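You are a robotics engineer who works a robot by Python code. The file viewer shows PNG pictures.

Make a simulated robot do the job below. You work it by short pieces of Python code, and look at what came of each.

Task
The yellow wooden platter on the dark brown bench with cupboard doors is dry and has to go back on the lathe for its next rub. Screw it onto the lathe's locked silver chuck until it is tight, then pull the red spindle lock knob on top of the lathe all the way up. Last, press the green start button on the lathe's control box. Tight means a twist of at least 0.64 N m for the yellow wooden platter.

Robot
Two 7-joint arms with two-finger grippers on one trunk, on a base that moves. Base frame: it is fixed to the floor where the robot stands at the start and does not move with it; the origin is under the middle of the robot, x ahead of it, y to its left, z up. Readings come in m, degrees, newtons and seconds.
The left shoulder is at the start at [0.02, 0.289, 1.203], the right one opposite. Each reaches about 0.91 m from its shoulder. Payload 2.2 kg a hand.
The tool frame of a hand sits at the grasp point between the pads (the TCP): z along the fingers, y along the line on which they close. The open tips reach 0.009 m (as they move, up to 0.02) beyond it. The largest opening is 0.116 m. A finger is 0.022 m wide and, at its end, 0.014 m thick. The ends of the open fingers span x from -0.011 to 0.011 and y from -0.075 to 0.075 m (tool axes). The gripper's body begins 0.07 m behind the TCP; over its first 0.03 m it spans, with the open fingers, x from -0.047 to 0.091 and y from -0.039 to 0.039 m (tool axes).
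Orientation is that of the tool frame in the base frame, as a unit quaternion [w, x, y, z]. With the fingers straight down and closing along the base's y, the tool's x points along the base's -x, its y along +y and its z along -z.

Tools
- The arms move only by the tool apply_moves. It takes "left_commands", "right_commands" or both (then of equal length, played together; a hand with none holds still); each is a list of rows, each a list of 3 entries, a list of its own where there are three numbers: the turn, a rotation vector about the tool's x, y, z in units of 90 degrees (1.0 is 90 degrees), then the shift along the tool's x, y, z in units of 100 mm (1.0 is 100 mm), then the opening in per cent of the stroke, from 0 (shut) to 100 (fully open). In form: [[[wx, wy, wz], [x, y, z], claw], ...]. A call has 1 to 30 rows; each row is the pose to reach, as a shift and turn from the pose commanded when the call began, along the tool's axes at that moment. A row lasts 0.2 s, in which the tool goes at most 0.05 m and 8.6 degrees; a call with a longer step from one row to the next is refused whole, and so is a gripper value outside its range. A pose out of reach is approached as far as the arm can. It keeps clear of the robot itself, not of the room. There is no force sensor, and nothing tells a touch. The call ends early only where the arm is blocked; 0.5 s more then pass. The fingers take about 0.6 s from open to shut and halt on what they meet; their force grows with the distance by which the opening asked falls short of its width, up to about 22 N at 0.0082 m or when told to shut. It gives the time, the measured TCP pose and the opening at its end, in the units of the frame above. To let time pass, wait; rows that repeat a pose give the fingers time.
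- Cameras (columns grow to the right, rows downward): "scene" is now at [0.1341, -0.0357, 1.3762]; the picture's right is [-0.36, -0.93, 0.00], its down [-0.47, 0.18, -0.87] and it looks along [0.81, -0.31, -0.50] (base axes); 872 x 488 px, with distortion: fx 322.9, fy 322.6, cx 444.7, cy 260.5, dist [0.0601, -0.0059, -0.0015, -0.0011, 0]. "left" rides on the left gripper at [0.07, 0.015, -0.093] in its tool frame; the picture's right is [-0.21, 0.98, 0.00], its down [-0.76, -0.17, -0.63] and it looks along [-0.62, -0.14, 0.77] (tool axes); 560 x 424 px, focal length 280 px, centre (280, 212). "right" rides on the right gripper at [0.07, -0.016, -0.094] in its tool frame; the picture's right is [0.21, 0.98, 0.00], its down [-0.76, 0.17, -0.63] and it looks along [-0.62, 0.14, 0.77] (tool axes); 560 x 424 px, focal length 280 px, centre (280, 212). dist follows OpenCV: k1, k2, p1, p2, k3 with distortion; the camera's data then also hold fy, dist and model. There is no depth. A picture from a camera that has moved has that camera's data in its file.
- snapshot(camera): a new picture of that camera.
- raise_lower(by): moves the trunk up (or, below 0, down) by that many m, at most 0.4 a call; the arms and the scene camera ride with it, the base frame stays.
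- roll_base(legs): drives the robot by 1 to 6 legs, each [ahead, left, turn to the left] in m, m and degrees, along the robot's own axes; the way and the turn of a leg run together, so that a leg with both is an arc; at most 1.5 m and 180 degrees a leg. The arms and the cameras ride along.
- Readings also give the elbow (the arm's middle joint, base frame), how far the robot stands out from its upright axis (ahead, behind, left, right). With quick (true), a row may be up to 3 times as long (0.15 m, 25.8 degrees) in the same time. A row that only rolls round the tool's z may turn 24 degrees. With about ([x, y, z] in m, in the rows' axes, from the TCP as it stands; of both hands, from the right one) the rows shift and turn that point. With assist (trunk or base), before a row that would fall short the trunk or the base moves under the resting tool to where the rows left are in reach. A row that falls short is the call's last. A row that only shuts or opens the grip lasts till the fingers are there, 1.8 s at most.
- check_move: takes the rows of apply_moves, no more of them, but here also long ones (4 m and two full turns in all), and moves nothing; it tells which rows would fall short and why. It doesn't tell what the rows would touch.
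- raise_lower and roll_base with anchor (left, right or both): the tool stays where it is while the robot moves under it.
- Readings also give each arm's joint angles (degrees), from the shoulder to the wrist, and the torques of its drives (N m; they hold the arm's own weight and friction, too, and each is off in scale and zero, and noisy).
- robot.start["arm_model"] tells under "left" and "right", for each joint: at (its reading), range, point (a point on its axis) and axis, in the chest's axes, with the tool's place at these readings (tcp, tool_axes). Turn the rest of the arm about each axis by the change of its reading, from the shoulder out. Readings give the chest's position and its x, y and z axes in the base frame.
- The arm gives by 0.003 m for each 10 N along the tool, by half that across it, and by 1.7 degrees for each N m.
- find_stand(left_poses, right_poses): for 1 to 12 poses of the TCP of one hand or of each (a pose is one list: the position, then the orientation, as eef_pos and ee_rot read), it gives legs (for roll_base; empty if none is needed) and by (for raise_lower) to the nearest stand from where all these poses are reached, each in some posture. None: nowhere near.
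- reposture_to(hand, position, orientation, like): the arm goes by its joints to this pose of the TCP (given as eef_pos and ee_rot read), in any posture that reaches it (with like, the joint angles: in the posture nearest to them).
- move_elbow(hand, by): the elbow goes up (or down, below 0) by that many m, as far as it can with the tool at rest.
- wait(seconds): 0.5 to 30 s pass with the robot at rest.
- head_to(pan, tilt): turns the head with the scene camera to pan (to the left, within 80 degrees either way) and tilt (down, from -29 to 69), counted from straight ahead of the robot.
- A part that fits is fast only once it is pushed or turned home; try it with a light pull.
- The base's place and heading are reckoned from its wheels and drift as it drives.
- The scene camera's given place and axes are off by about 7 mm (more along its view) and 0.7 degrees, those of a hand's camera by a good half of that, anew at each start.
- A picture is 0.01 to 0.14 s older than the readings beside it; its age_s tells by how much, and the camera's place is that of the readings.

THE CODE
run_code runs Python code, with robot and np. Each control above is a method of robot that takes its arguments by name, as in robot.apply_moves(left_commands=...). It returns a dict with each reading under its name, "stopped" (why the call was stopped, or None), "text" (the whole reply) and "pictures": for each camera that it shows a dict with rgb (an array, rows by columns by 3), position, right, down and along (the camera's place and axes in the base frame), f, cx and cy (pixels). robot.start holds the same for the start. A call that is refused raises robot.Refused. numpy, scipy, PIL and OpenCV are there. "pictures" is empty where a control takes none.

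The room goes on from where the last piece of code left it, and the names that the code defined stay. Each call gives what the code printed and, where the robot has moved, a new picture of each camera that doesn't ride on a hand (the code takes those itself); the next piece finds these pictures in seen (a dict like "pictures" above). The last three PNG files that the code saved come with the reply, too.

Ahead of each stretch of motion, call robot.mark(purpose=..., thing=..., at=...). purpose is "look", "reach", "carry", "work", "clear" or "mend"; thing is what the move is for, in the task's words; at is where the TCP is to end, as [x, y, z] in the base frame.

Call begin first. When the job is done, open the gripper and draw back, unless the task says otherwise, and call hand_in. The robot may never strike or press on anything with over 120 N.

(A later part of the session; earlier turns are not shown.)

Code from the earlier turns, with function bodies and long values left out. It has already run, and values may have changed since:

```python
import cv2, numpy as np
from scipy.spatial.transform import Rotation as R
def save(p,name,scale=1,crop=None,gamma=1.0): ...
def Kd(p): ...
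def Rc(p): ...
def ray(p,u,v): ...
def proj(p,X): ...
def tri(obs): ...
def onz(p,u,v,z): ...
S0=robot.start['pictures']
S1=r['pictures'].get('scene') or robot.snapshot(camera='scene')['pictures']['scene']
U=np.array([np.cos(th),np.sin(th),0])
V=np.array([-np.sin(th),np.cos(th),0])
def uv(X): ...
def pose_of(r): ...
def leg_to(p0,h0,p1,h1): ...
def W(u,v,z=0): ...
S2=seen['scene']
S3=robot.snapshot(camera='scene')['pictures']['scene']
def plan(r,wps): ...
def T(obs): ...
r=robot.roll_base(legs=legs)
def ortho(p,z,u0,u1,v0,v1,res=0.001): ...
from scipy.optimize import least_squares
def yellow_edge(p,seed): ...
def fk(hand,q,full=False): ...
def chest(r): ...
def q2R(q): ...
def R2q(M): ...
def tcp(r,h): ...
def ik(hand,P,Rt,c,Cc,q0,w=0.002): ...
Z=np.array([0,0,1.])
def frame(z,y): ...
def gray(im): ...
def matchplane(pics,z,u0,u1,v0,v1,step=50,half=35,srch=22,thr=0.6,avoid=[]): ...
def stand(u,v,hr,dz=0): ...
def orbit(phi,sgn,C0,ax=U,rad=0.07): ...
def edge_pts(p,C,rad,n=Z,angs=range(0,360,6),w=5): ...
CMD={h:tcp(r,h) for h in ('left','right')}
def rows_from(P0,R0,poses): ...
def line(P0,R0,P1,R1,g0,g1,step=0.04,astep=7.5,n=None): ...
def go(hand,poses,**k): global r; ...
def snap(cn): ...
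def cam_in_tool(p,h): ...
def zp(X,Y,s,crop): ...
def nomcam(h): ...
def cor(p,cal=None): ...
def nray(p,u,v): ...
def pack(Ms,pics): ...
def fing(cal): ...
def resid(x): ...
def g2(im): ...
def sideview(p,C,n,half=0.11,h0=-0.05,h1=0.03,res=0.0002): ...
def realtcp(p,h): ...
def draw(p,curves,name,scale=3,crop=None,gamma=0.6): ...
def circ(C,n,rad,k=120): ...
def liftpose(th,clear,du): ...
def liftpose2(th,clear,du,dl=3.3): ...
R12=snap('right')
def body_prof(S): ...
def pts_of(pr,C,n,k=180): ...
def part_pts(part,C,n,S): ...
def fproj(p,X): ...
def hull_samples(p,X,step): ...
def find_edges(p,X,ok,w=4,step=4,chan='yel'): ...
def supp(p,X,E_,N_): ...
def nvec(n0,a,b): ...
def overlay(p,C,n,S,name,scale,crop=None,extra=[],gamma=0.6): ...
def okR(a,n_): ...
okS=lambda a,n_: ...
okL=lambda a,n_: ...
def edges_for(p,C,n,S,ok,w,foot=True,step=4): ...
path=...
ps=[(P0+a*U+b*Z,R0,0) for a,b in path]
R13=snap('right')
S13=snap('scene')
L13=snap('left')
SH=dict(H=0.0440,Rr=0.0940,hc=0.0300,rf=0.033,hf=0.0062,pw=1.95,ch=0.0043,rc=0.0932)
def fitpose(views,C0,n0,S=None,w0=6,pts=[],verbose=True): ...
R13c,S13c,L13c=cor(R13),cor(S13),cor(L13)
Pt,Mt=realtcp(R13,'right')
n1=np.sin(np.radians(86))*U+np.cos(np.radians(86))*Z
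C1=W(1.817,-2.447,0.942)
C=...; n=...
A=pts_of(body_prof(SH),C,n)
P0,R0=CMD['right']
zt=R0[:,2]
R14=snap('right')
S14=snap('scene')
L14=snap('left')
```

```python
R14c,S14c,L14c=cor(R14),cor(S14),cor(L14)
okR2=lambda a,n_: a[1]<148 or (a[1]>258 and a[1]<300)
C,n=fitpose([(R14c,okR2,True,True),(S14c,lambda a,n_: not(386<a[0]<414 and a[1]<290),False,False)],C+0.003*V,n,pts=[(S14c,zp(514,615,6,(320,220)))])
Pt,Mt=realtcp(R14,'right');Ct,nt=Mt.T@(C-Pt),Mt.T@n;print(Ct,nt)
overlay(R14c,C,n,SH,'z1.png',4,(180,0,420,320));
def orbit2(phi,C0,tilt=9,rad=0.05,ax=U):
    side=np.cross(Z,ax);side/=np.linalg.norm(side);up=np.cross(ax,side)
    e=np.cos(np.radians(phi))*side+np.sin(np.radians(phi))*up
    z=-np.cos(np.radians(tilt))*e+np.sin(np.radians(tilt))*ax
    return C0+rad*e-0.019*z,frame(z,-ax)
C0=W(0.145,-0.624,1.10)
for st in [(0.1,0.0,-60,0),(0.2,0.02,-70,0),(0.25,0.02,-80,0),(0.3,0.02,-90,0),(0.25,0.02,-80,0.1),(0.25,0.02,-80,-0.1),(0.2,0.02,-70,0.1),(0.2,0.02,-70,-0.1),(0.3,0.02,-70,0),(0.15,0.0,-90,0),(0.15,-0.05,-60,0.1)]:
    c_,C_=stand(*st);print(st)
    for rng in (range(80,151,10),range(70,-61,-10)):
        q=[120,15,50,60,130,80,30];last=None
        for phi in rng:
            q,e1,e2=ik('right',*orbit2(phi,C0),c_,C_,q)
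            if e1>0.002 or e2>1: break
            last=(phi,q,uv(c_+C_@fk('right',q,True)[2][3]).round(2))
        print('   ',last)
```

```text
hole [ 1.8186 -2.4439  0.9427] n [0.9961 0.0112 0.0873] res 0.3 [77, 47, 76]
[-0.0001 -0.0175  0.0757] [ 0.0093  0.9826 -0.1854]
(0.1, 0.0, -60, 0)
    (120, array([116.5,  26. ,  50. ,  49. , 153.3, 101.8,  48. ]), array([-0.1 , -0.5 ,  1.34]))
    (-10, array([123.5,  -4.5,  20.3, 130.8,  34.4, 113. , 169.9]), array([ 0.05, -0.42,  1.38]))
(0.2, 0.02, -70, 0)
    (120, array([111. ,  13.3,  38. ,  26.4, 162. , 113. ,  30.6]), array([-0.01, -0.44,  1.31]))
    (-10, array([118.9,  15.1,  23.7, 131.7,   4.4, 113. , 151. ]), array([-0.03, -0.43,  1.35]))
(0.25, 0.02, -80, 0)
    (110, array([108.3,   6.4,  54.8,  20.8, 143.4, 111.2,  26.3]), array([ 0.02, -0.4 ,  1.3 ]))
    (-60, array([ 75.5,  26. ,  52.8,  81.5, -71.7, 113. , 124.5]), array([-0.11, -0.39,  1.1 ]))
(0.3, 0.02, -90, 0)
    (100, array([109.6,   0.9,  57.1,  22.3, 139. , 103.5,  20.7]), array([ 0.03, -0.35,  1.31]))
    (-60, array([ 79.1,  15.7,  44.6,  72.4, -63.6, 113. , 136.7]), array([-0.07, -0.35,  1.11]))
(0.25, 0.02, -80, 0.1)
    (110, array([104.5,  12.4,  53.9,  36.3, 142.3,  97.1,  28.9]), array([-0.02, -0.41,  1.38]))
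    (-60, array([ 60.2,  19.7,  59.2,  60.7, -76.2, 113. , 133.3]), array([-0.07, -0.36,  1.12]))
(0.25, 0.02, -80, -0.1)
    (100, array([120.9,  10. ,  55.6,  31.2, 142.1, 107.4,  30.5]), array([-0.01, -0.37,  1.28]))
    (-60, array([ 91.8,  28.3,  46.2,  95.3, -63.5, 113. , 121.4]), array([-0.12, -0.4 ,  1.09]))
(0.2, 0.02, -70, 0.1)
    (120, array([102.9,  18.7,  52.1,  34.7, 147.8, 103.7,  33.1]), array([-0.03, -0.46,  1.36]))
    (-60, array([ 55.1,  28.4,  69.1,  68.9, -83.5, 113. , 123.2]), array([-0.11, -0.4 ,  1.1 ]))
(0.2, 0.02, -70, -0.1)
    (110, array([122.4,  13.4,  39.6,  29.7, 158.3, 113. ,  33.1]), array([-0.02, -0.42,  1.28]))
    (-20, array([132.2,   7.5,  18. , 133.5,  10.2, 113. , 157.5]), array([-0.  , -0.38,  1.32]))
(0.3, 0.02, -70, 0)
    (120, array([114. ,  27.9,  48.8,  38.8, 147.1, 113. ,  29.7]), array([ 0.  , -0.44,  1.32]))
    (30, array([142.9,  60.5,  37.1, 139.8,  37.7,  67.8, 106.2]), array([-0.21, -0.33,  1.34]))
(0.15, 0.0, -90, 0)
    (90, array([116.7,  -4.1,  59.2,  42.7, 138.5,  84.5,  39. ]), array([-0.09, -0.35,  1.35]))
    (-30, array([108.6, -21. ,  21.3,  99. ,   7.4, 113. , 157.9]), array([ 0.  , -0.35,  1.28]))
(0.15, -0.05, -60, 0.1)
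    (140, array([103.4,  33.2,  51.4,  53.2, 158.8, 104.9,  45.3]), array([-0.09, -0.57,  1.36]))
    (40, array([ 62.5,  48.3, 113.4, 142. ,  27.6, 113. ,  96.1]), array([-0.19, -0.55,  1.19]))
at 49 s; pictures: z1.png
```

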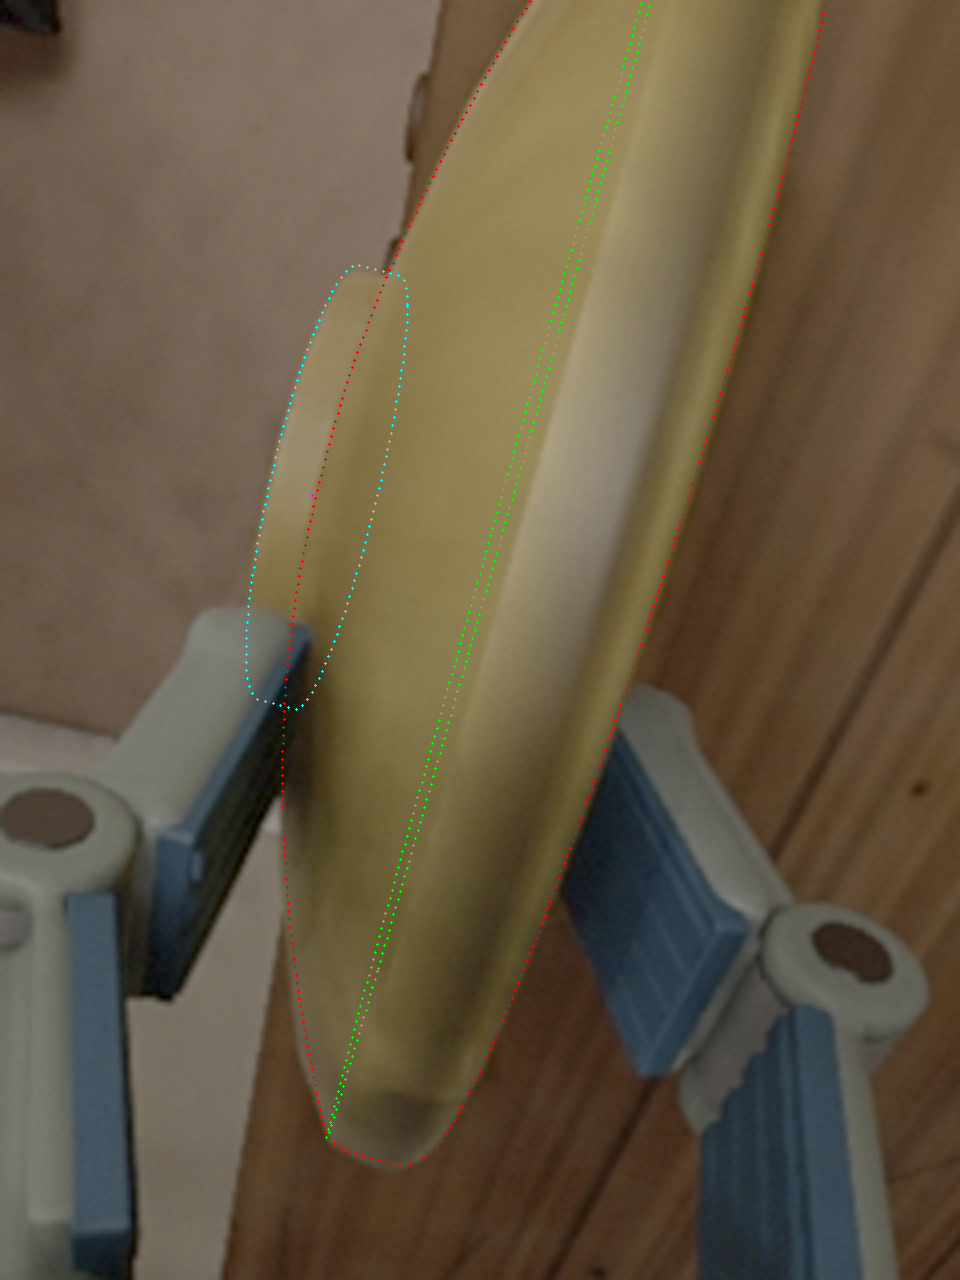

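```python
P0,R0=CMD['right']
p,h=pose_of(r);Fw=R.from_euler('z',h,degrees=True).apply([1,0,0]);Lf=np.cross(Z,Fw)
Pc=p+0.46*Fw-0.23*Lf+1.35*Z
# platter vertical: n horizontal
nW=R0@nt;tiltfix=R.from_rotvec(np.cross(nW,(nW-Z*nW[2])/np.linalg.norm(nW-Z*nW[2]))).as_matrix()
Rcar=R.from_euler('z',-100,degrees=True).as_matrix()@tiltfix@R0
print(uv(Rcar@nt),uv(Rcar[:,2]))
N=18;rv=R.from_matrix(R0.T@Rcar).as_rotvec();ps=[]
sm=lambda t:(1-np.cos(np.pi*np.clip(t,0,1)))/2
for i in range(1,N+1):
    t=i/N;a=sm(t);b=np.clip((i-3)/(N-3),0,1);b=0.8*b+0.2*sm(b)
    P=P0+(Pc-P0)*np.array([sm((t-0.1)/0.9),sm((t-0.1)/0.9),a]);ps.append((P,R0@R.from_rotvec(rv*b).as_matrix(),0))
c,Cc=chest(r);print(ik('right',Pc,Rcar,c,Cc,[140,20,40,60,140,100,30]))
ck=robot.check_move(right_commands=rows_from(P0,R0,ps));print(ck['text'])
```

```text
[-0.1644 -0.9864  0.0001] [ 0.0314  0.1826 -0.9827]
(array([156.1,  29.2,  45.4,  84.9, 150.1,  88.2,  47.1]), np.float64(0.0), np.float64(0.0))
every row is in reach
at 49 s; pictures: scene
```

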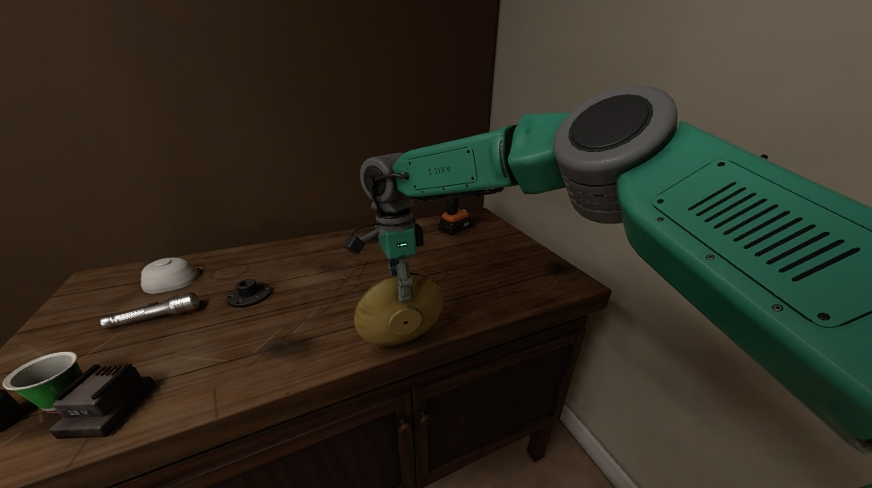

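```python
Pc=p+0.48*Fw-0.19*Lf+1.35*Z;ps=[]
for i in range(1,N+1):
    t=i/N;a=sm(t);b=np.clip((i-2)/(N-2),0,1);b=0.8*b+0.2*sm(b)
    P=P0+(Pc-P0)*np.array([sm((t-0.1)/0.9),sm((t-0.1)/0.9),a]);ps.append((P,R0@R.from_rotvec(rv*b).as_matrix(),0))
ck=robot.check_move(right_commands=rows_from(P0,R0,ps));print(ck['text'])
if 'every row' in ck['text']:
    robot.mark(purpose="carry",thing="yellow wooden platter",at=list(Pc))
    go('right',ps);print(r['stands out'],r['trunk travel left (down, up)'])
    R15=snap('right');S15=snap('scene');L15=snap('left')
    save(np.hstack([R14['rgb'][:320,180:420],R15['rgb'][:320,180:420]]),'z1.png',3.2,gamma=0.6);save(L15,'l.png',2,gamma=0.6)
```

```text
every row is in reach
t 53.3 stopped None tcp [ 1.6812 -2.4572  1.3514] err mm [-2.3 -0.2  1.4] rot err [ 0.16 -0.26 -0.02] gap 0.0301 q [148.3, 27.2, 56.9, 80.4, 145.1, 90.7, 53.7] elbow [ 1.4136 -2.7028  1.4824]
["right joints allow a turn about the tool's z of: [130.0, -240.0]"]
[0.576, 0.31, 0.369, 0.518] [-0.347, 0.143]
at 53 s; pictures: scene, z1.png, l.png
```

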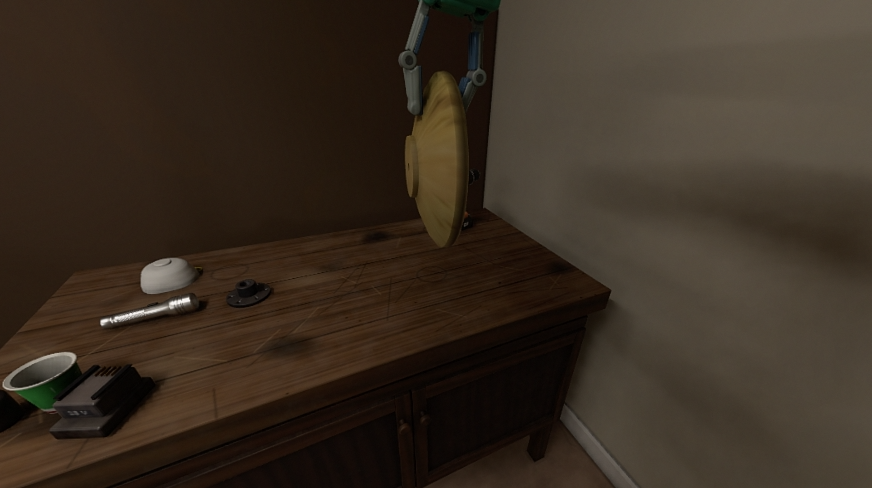

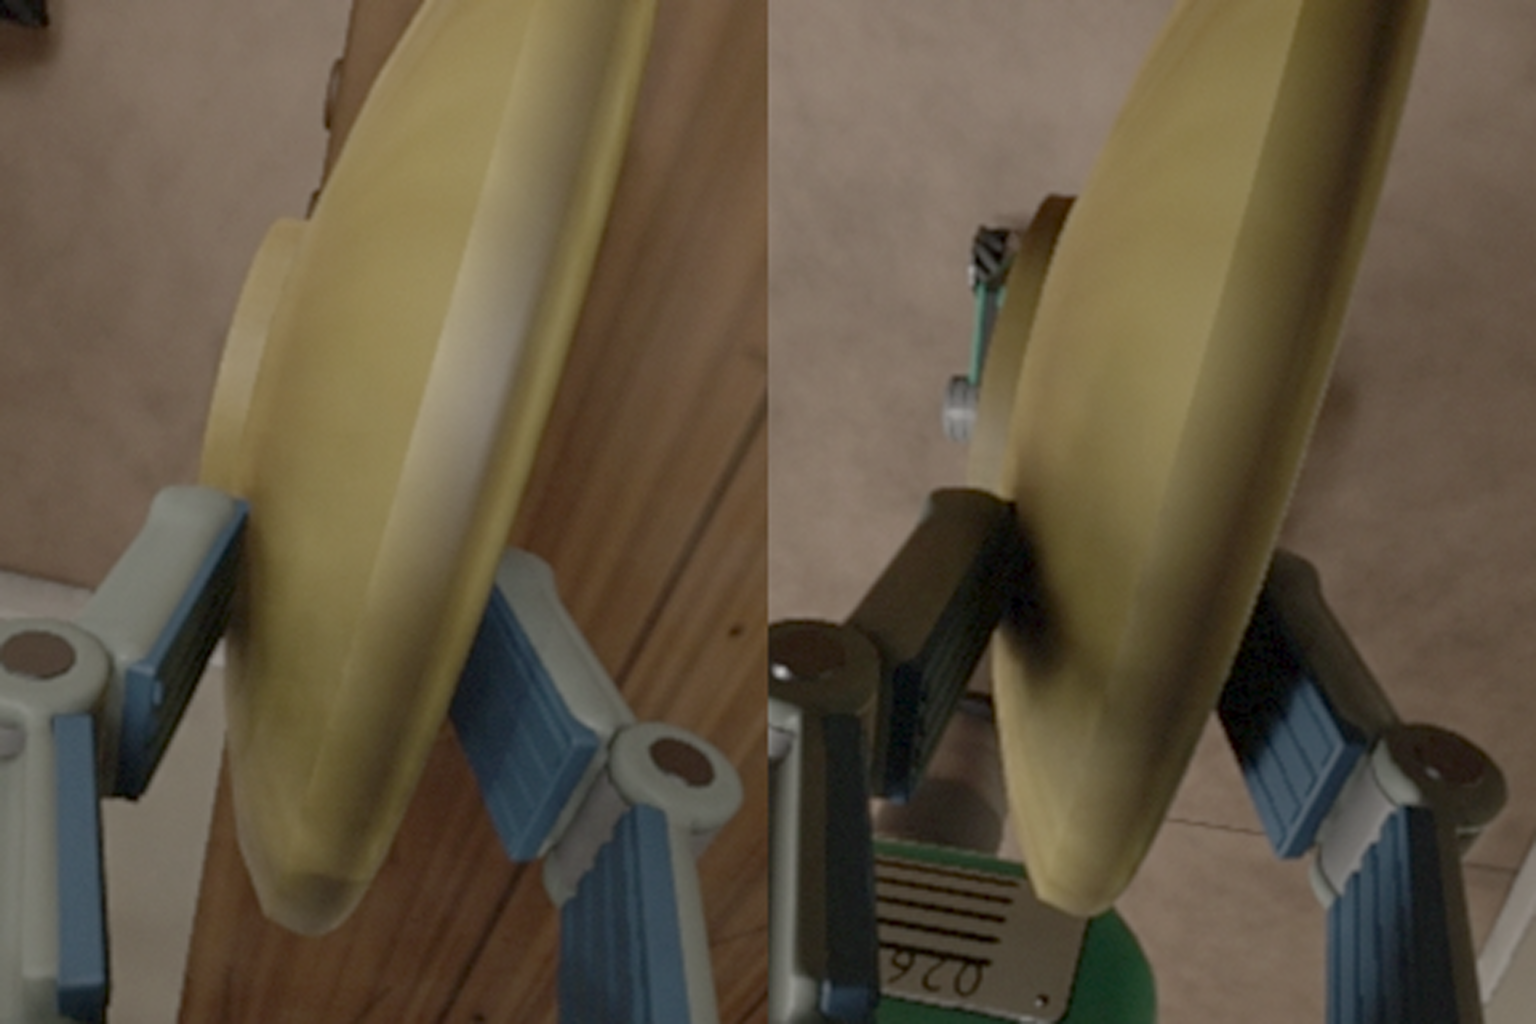

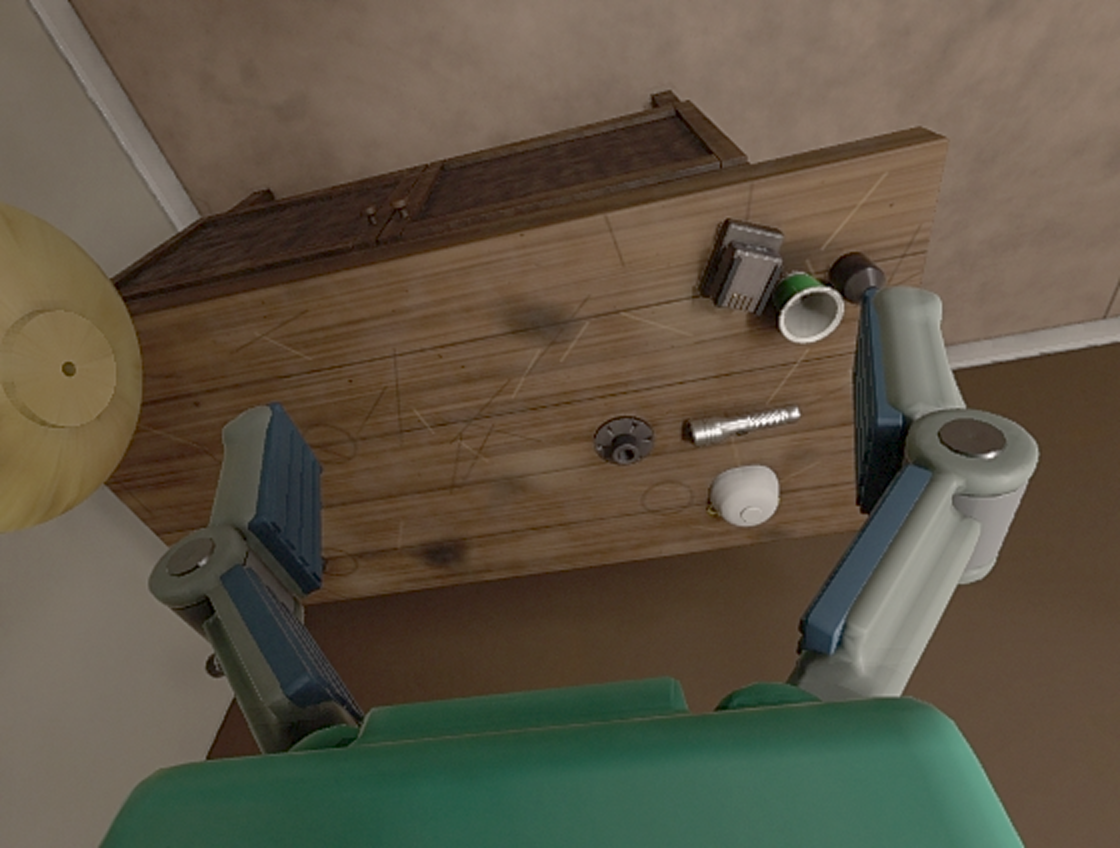

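```python
robot.mark(purpose="carry",thing="yellow wooden platter",at=list(W(0.10,-0.55,1.35)))
r=robot.head_to(pan=15,tilt=30)
legs=plan(r,[(1.22,-1.78,68),(1.50,-1.10,66),(1.78,-0.42,88)]);print(legs)
r=robot.roll_base(legs=legs);print(r['text']); print(uv(pose_of(r)[0]),pose_of(r)[1]-42.5)
S16=snap('scene');R16=snap('right');L16=snap('left')
save(S16,'s.png',2,gamma=0.7);save(L16,'l.png',2,gamma=0.7)
save(np.hstack([R15['rgb'][:320,180:420],R16['rgb'][:320,180:420]]),'z1.png',3.2,gamma=0.6)
```

```text
[[0.3198, 0.4217, 66.5], [0.7354, 0.008, -2.0], [0.73, -0.1206, 22.0]]
t: 65.6
left_eef_pos: [1.2435, 1.1935, 1.456]
left_ee_rot: [0.002, 0.902, -0.432, 0.0]
left_finger_gap: 0.1141
left_joint angles: [158.7, 3.4, 38.5, 56.4, -16.5, -107.8, 30.6]
left_joint torques: [14.39, 3.19, 1.72, -7.7, -0.01, -0.2, -0.08]
left_elbow: [1.299, 0.8805, 1.5356]
right_eef_pos: [1.4835, 1.4218, 1.3521]
right_ee_rot: [-0.049, 0.517, 0.851, -0.08]
right_finger_gap: 0.0301
right_joint angles: [148.4, 27.2, 56.8, 80.6, 144.9, 90.5, 53.8]
right_joint torques: [18.87, -1.73, 7.74, -6.42, 0.29, -0.54, 0.06]
right_elbow: [1.8391, 1.3615, 1.4787]
trunk travel left (down, up): [-0.347, 0.143]
robot x, y, heading: [1.6345, 0.9277, 128.8]
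stands out: [0.577, 0.305, 0.37, 0.518]
chest position: [1.6335, 0.9311, 1.2029]
chest axes: [[-0.6258, 0.78, -0.0047], [-0.78, -0.6258, 0.0012], [-0.002, 0.0044, 1.0]]
head pan, tilt: [14.9, 29.9]
cut short: leg 1
[ 1.8318 -0.4203  0.    ] 86.30000000000001
at 66 s; pictures: scene, s.png, l.png, z1.png
```

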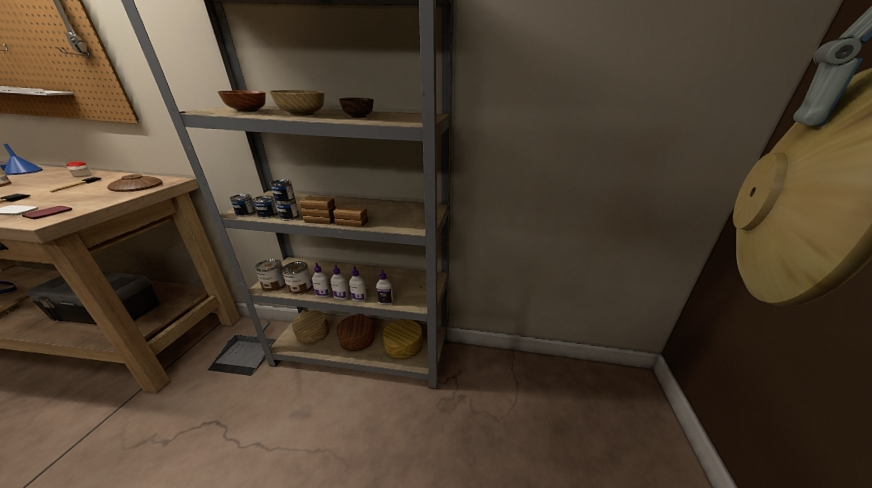

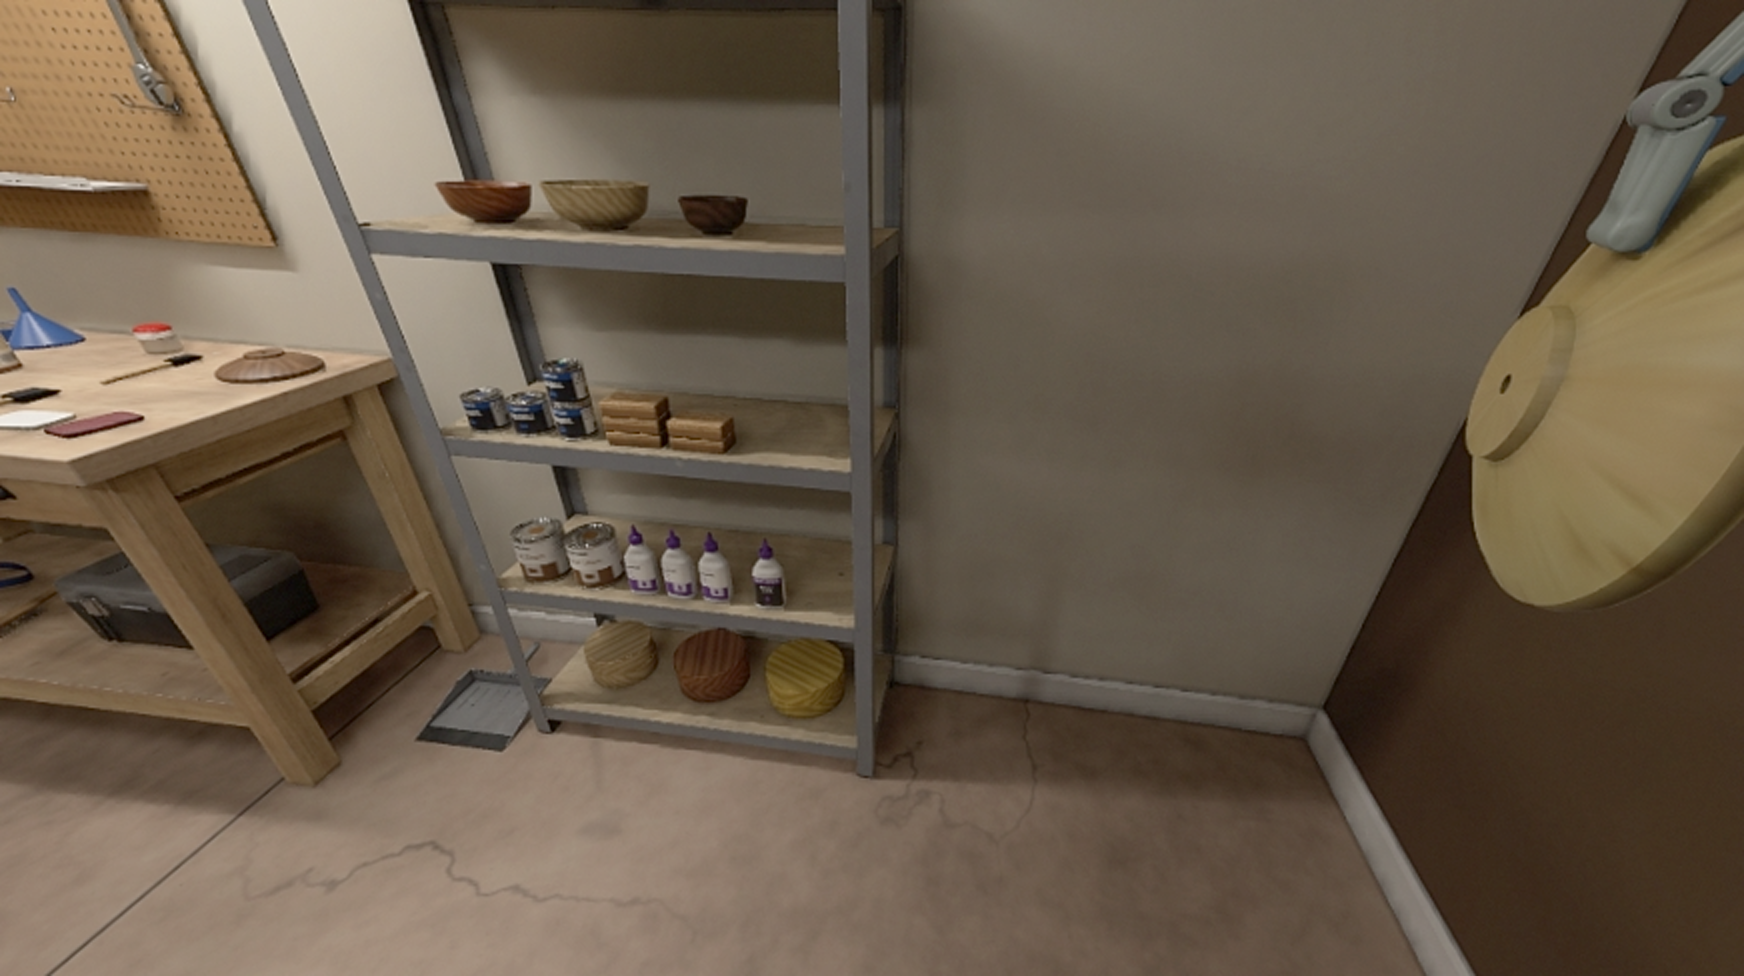

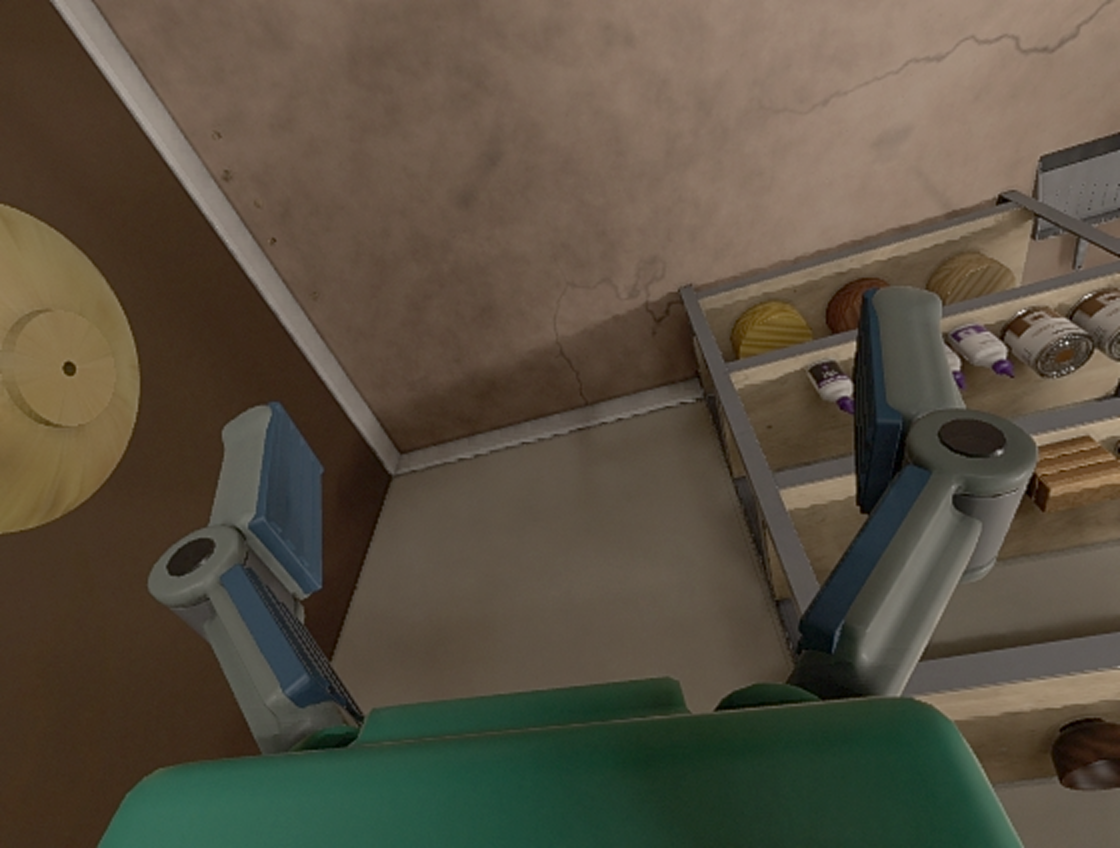

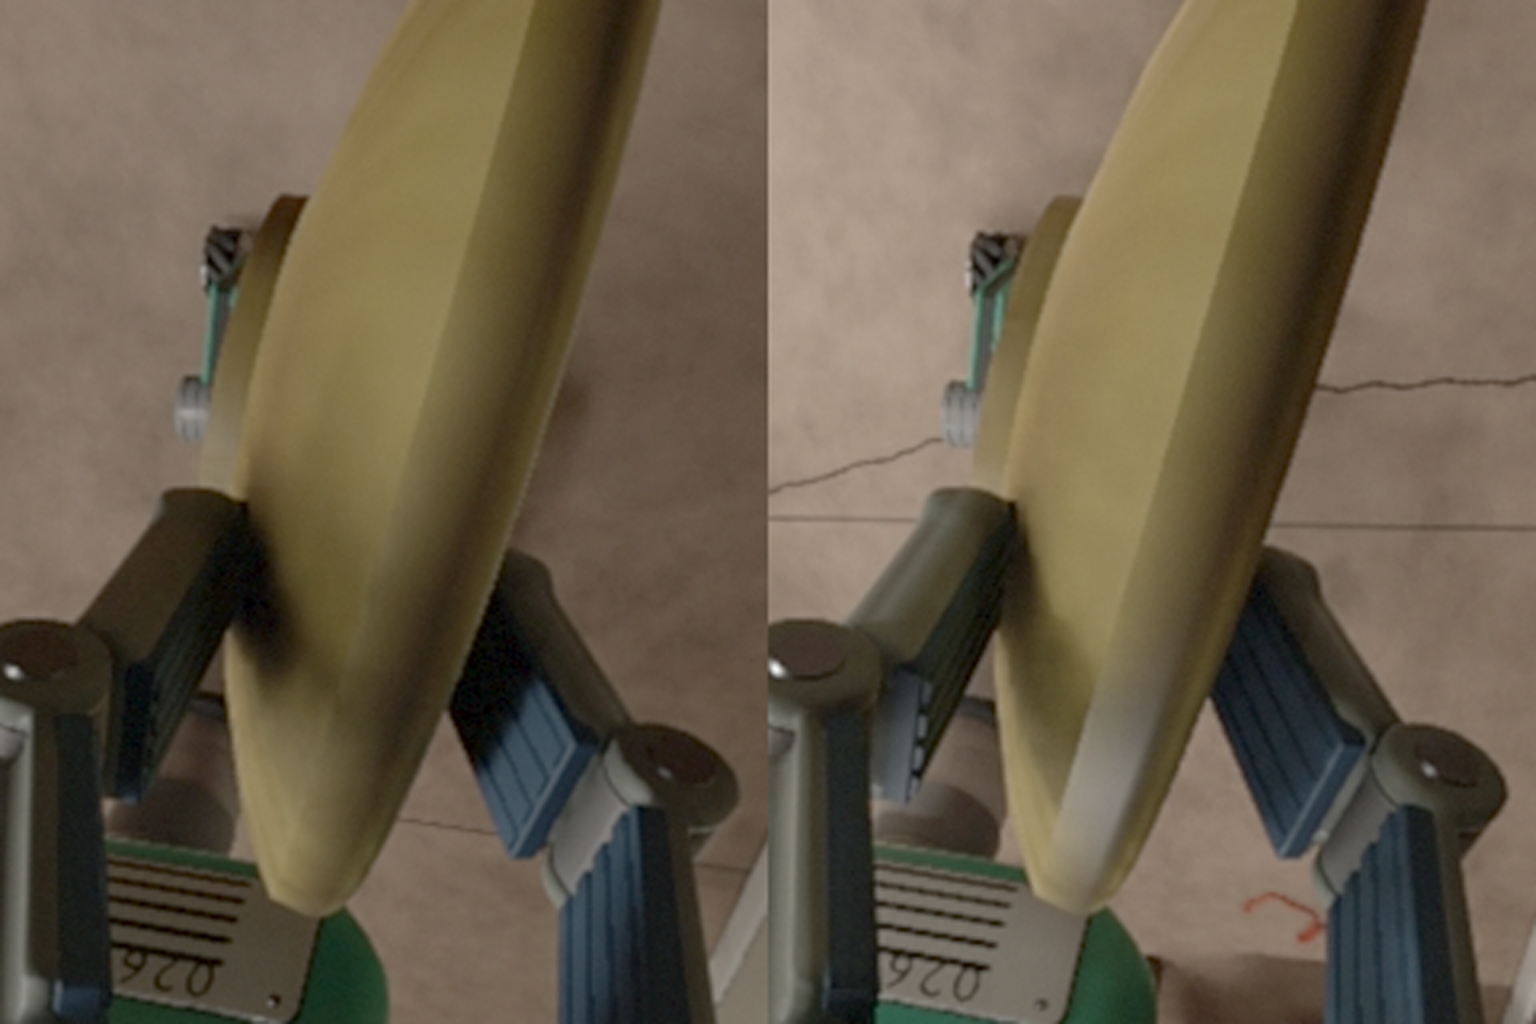

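```python
S16c=cor(S16)
for nme,(u,v) in dict(leg=(433,388),leg2=(272,366),corner=(653,368),wall=(713,487),benchleg=(157,393),benchleg2=(143,390),benchleg3=(231,325),line1=(140,391),line2=(23,487)).items(): print(nme,uv(onz(S16c,u,v,0)))
for z in (0.8,0.85,0.9): print(z,uv(onz(S16c,38,230,z)),uv(onz(S16c,195,179,z)))
S1c,S2c,S3c=cor(S1),cor(S2),cor(S3)
print('before: leg',uv(onz(S1c,298,347,0)),uv(onz(S2c,529,374,0)),uv(onz(S3c,194,448,0)),'corner',uv(onz(S1c,311,251.5,0)),uv(onz(S2c,560,268,0)),uv(onz(S3c,158,309,0)))
print('line',uv(onz(S1c,509,253,0)),uv(onz(S1c,567,410,0)),'wall',uv(onz(S1c,630,252,0)))
sc_c,l_c,r_c=cor(S0['scene']),cor(S0['left']),cor(S0['right'])
print('knob',T([(sc_c,311.5,127),(l_c,247.5,344),(r_c,334.5,327)]))
print('green',T([(sc_c,300,367),(l_c,211,67),(r_c,438.5,83)]))
print('screwtip',T([(sc_c,529,256),(l_c,35,171.5),(r_c,217,92)]))
print('box',T([(sc_c,252,326),(l_c,219,66.5),(r_c,487,94)]),T([(sc_c,202,308),(l_c,264,99),(r_c,491,132)]))
print('head',T([(sc_c,398,221),(l_c,141,199),(r_c,333,167)]),T([(sc_c,201,176),(l_c,351,295),(r_c,406,304)]))
```

```text
leg [ 1.5509  0.7715 -0.    ]
leg2 [0.6843 0.7381 0.    ]
corner [2.6641 1.1515 0.    ]
wall [2.6816 0.586  0.    ]
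benchleg [0.2688 0.4967 0.    ]
benchleg2 [0.1903 0.4994 0.    ]
benchleg3 [0.2402 0.9729 0.    ]
line1 [0.1825 0.4924 0.    ]
line2 [0.1877 0.0877 0.    ]
0.8 [0.0891 0.5711 0.8   ] [0.0616 1.2658 0.8   ]
0.85 [0.2382 0.4978 0.85  ] [0.213  1.1324 0.85  ]
0.9 [0.3873 0.4245 0.9   ] [0.3645 0.999  0.9   ]
before: leg [1.4983 0.7942 0.    ] [ 1.5111  0.7773 -0.    ] [1.5049 0.7895 0.    ] corner [2.6237 1.1207 0.    ] [2.6406 1.1035 0.    ] [2.6531 1.1158 0.    ]
line [ 2.6269 -0.6072  0.    ] [ 1.1089 -0.6136  0.    ] wall [ 2.6576 -1.6667  0.    ]
knob (array([ 0.664 , -0.6526,  1.2725]), [0.0071, 0.0032, 0.0069])
green (array([ 0.3545, -0.2887,  1.0708]), [0.0022, 0.0016, 0.0031])
screwtip (array([ 0.1696, -0.6232,  1.1042]), [0.0018, 0.0018, 0.0015])
box (array([ 0.3664, -0.2582,  1.1535]), [0.0038, 0.0004, 0.0036]) (array([ 0.4371, -0.2569,  1.1527]), [0.0027, 0.0021, 0.0027])
head (array([ 0.355 , -0.5049,  1.176 ]), [0.0015, 0.0012, 0.0013]) (array([ 0.8348, -0.502 ,  1.1739]), [0.0019, 0.001, 0.0027])
at 66 s; pictures: none, as the robot has not moved
```

```python
print('wheel',[uv(onz(cor(R15),249,80,0.05))-uv(realtcp(R15,'right')[0])+np.array([0.48,-0.19,0])])
DR=dict(rot=2.1,a=np.array([1.52,0.785]),b=np.array([1.551,0.7715]))
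def odo(u,v,h):
    t=np.radians(DR['rot']);q=np.array([[np.cos(t),-np.sin(t)],[np.sin(t),np.cos(t)]])@(np.array([u,v])-DR['a'])+DR['b'];return (q[0],q[1],h+DR['rot'])
legs=plan(r,[odo(1.22,0.12,178)]);print(legs)
r=robot.roll_base(legs=legs);print(r['stopped'],r.get('cut short'),uv(pose_of(r)[0]),pose_of(r)[1]-42.5,r['right_finger_gap'])
S17=snap('scene');R17=snap('right');L17=snap('left')
save(S17,'s.png',2,gamma=0.7);save(L17,'l.png',2,gamma=0.7);save(R17,'r.png',2,gamma=0.7)
```

```text
wheel [array([ 0.2213,  0.1969, -1.302 ])]
[[0.8488, 0.0584, 93.8]]
None leg 1 [1.2621 0.0939 0.    ] -179.9 0.0301
at 71 s; pictures: scene, s.png, l.png, r.png
```

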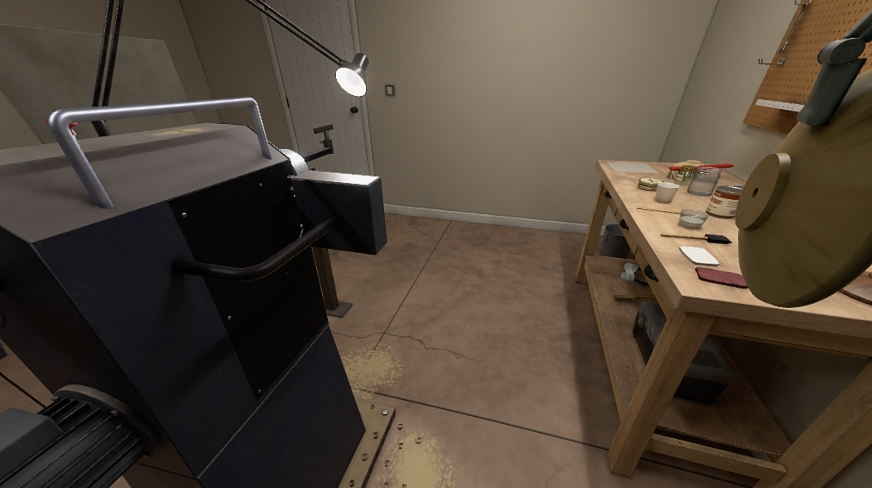

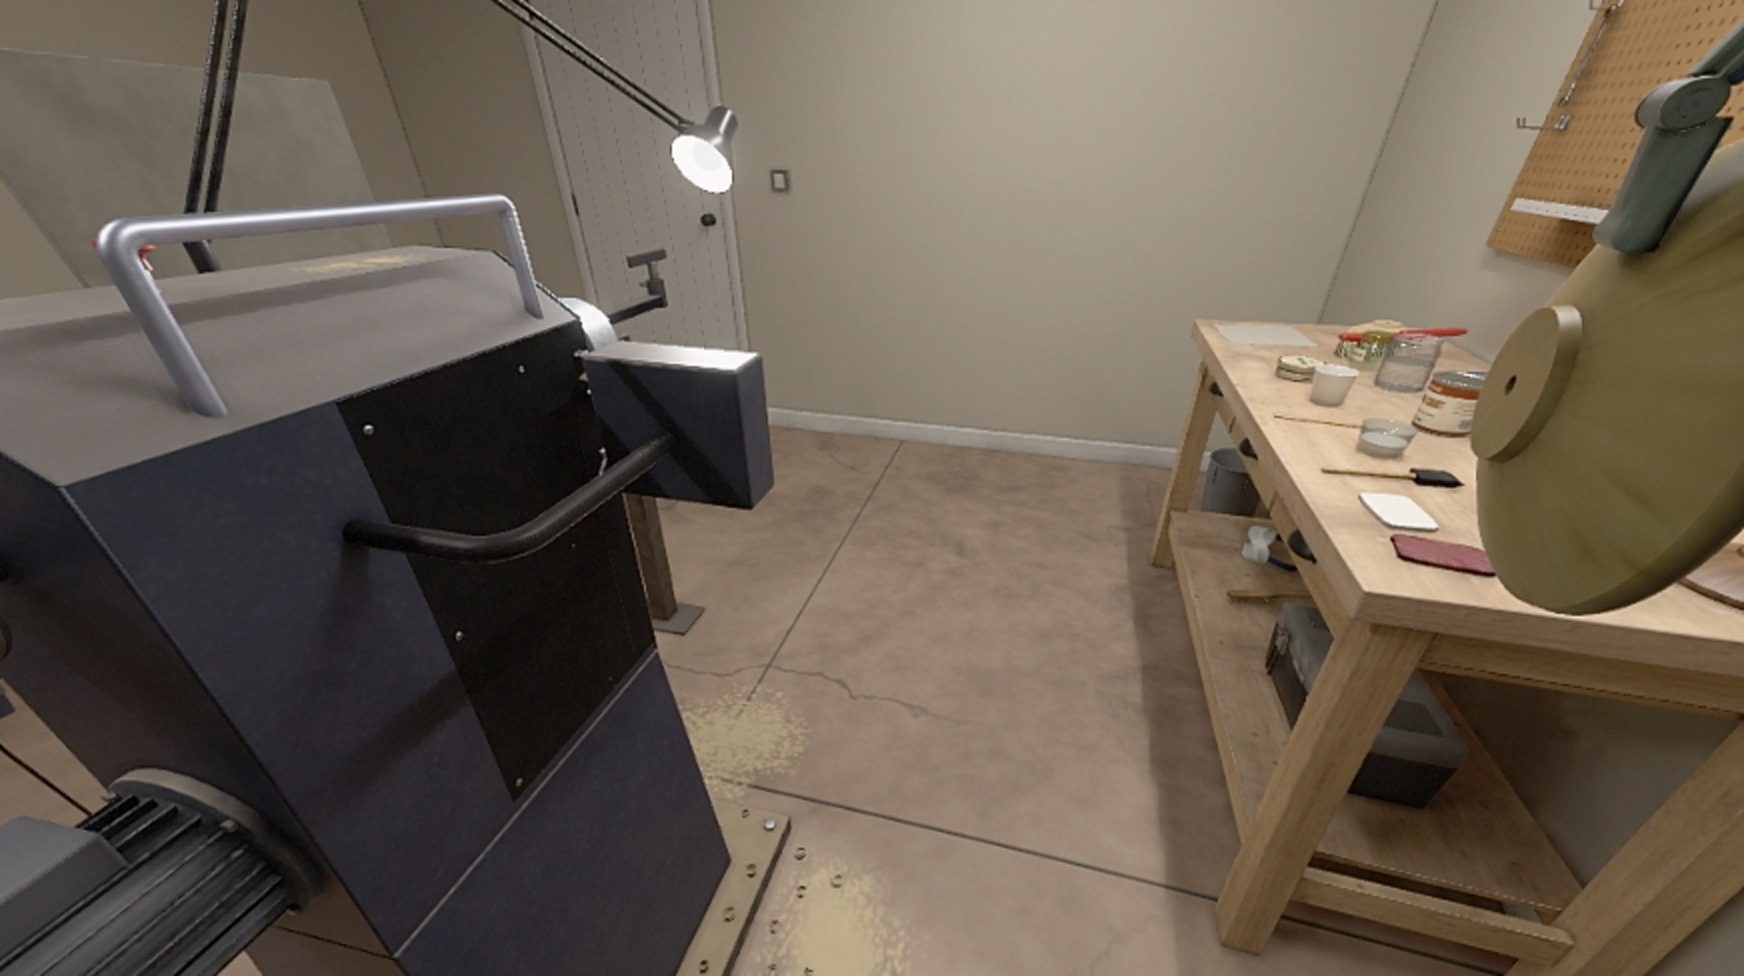

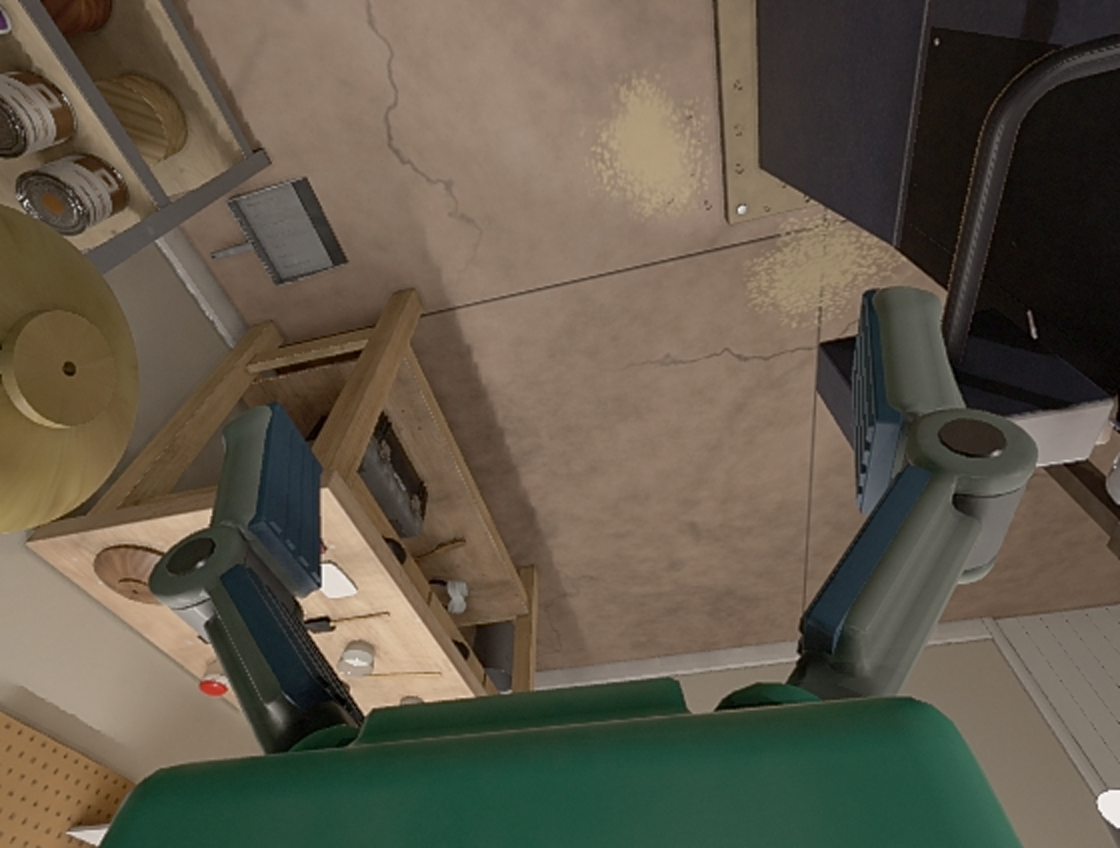

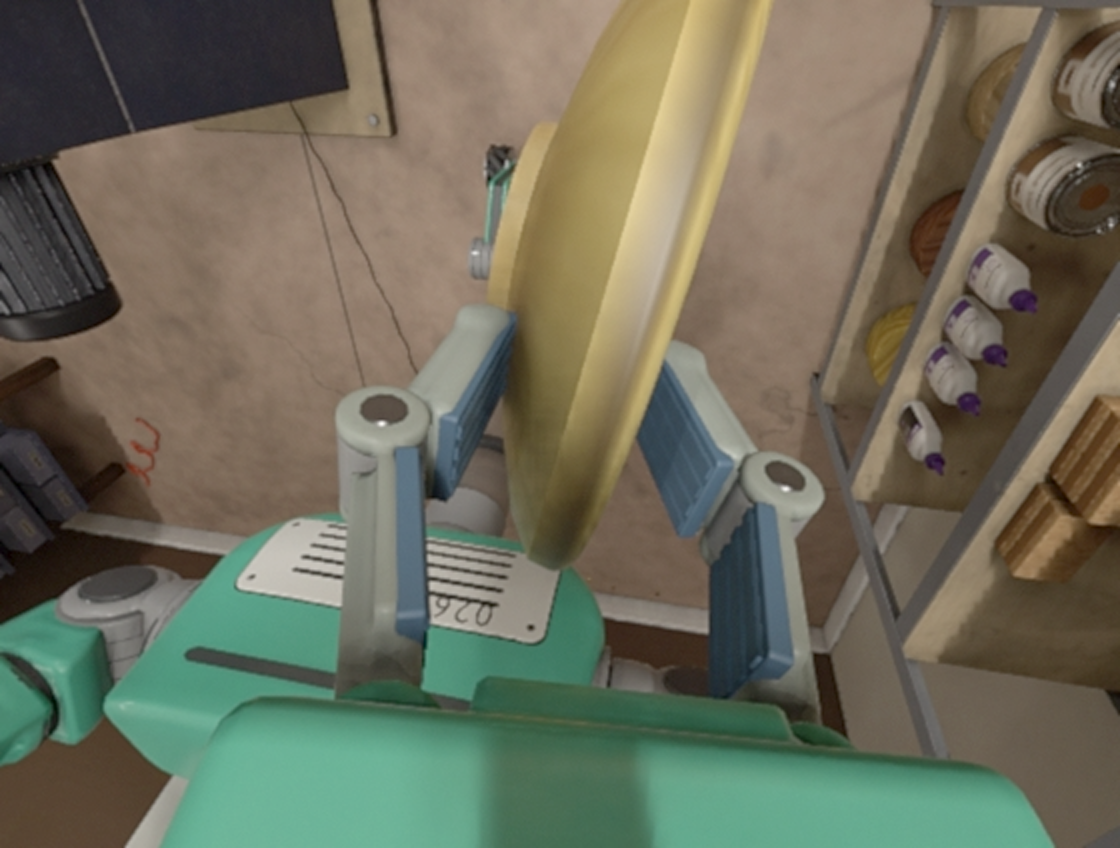

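```python
S17c,L17c,R17c=cor(S17),cor(L17),cor(R17)
def localize(obs):
    def tf(x,P):
        t=np.radians(x[2]);return W(np.cos(t)*P[0]-np.sin(t)*P[1]+x[0],np.sin(t)*P[0]+np.cos(t)*P[1]+x[1],P[2])
    s_=least_squares(lambda x:np.concatenate([proj(p,tf(x,P))[0]-q for p,q,P in obs]),[0,0,0.],loss='soft_l1');print(s_.x,s_.fun.round(1))
    return dict(rot=s_.x[2],a=np.zeros(2),b=s_.x[:2])
DR=localize([(S17c,(371,184),(0.437,-0.257,1.153)),(S17c,(381,178),(0.366,-0.258,1.153)),(S17c,(32,244),(0.835,-0.502,1.174)),(S17c,(290,160),(0.355,-0.505,1.176)),(S17c,(395,409),(0.224,-0.366,0.015)),(L17c,(364,111),(0.224,-0.366,0.015)),(R17c,(197,67),(0.948,-0.36,0.015))])
def true_of(X):
    q=uv(X);t=-np.radians(DR['rot']);return np.r_[np.array([[np.cos(t),-np.sin(t)],[np.sin(t),np.cos(t)]])@(q[:2]-DR['b']),q[2]]
print('robot',true_of(pose_of(r)[0]),pose_of(r)[1]-42.5-DR['rot'])
print('bench corner',true_of(tri([(S17c,682,296),(L17c,163,244)])[0]),'leg',true_of(onz(S17c,611,471,0)),'shelf',true_of(onz(L17c,135,80,0)),true_of(onz(R17c,407,188,0)))
def in_old(p):
    q=dict(p);Rz=R.from_euler('z',-DR['rot'],degrees=True).as_matrix();q['position']=W(*true_of(p['position']))
    for k in ('right','down','along'): q[k]=Rz@p[k]
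    return q
print('lamp top rim',T([(sc_c,840,72),(in_old(S17c),343,68)]))
for uq in (-0.2,-0.3,-0.4):
    o,d=ray(in_old(S17c),351,81);print(uv(o+d*(uq-o@U)/(d@U)))
```

```text
[ 0.0465 -0.0267  0.6312] [-2.9  2.4  0.1 -0.5  0.6 -0.6  0.1 -1.9 -0.9  3.8 -0.6 -1.9  0.3  2.5]
robot [1.2169 0.1072 0.    ] -180.53116435506388
bench corner [0.2549 0.503  0.8741] leg [0.2166 0.5495 0.    ] shelf [0.6354 0.7718 0.    ] [1.5048 0.7871 0.    ]
lamp top rim (array([-0.0623, -0.5601,  1.3683]), [0.0015, 0.0015])
[-0.2    -0.6125  1.3256]
[-0.3    -0.667   1.3214]
[-0.4    -0.7215  1.3173]
at 71 s; pictures: none, as the robot has not moved
```

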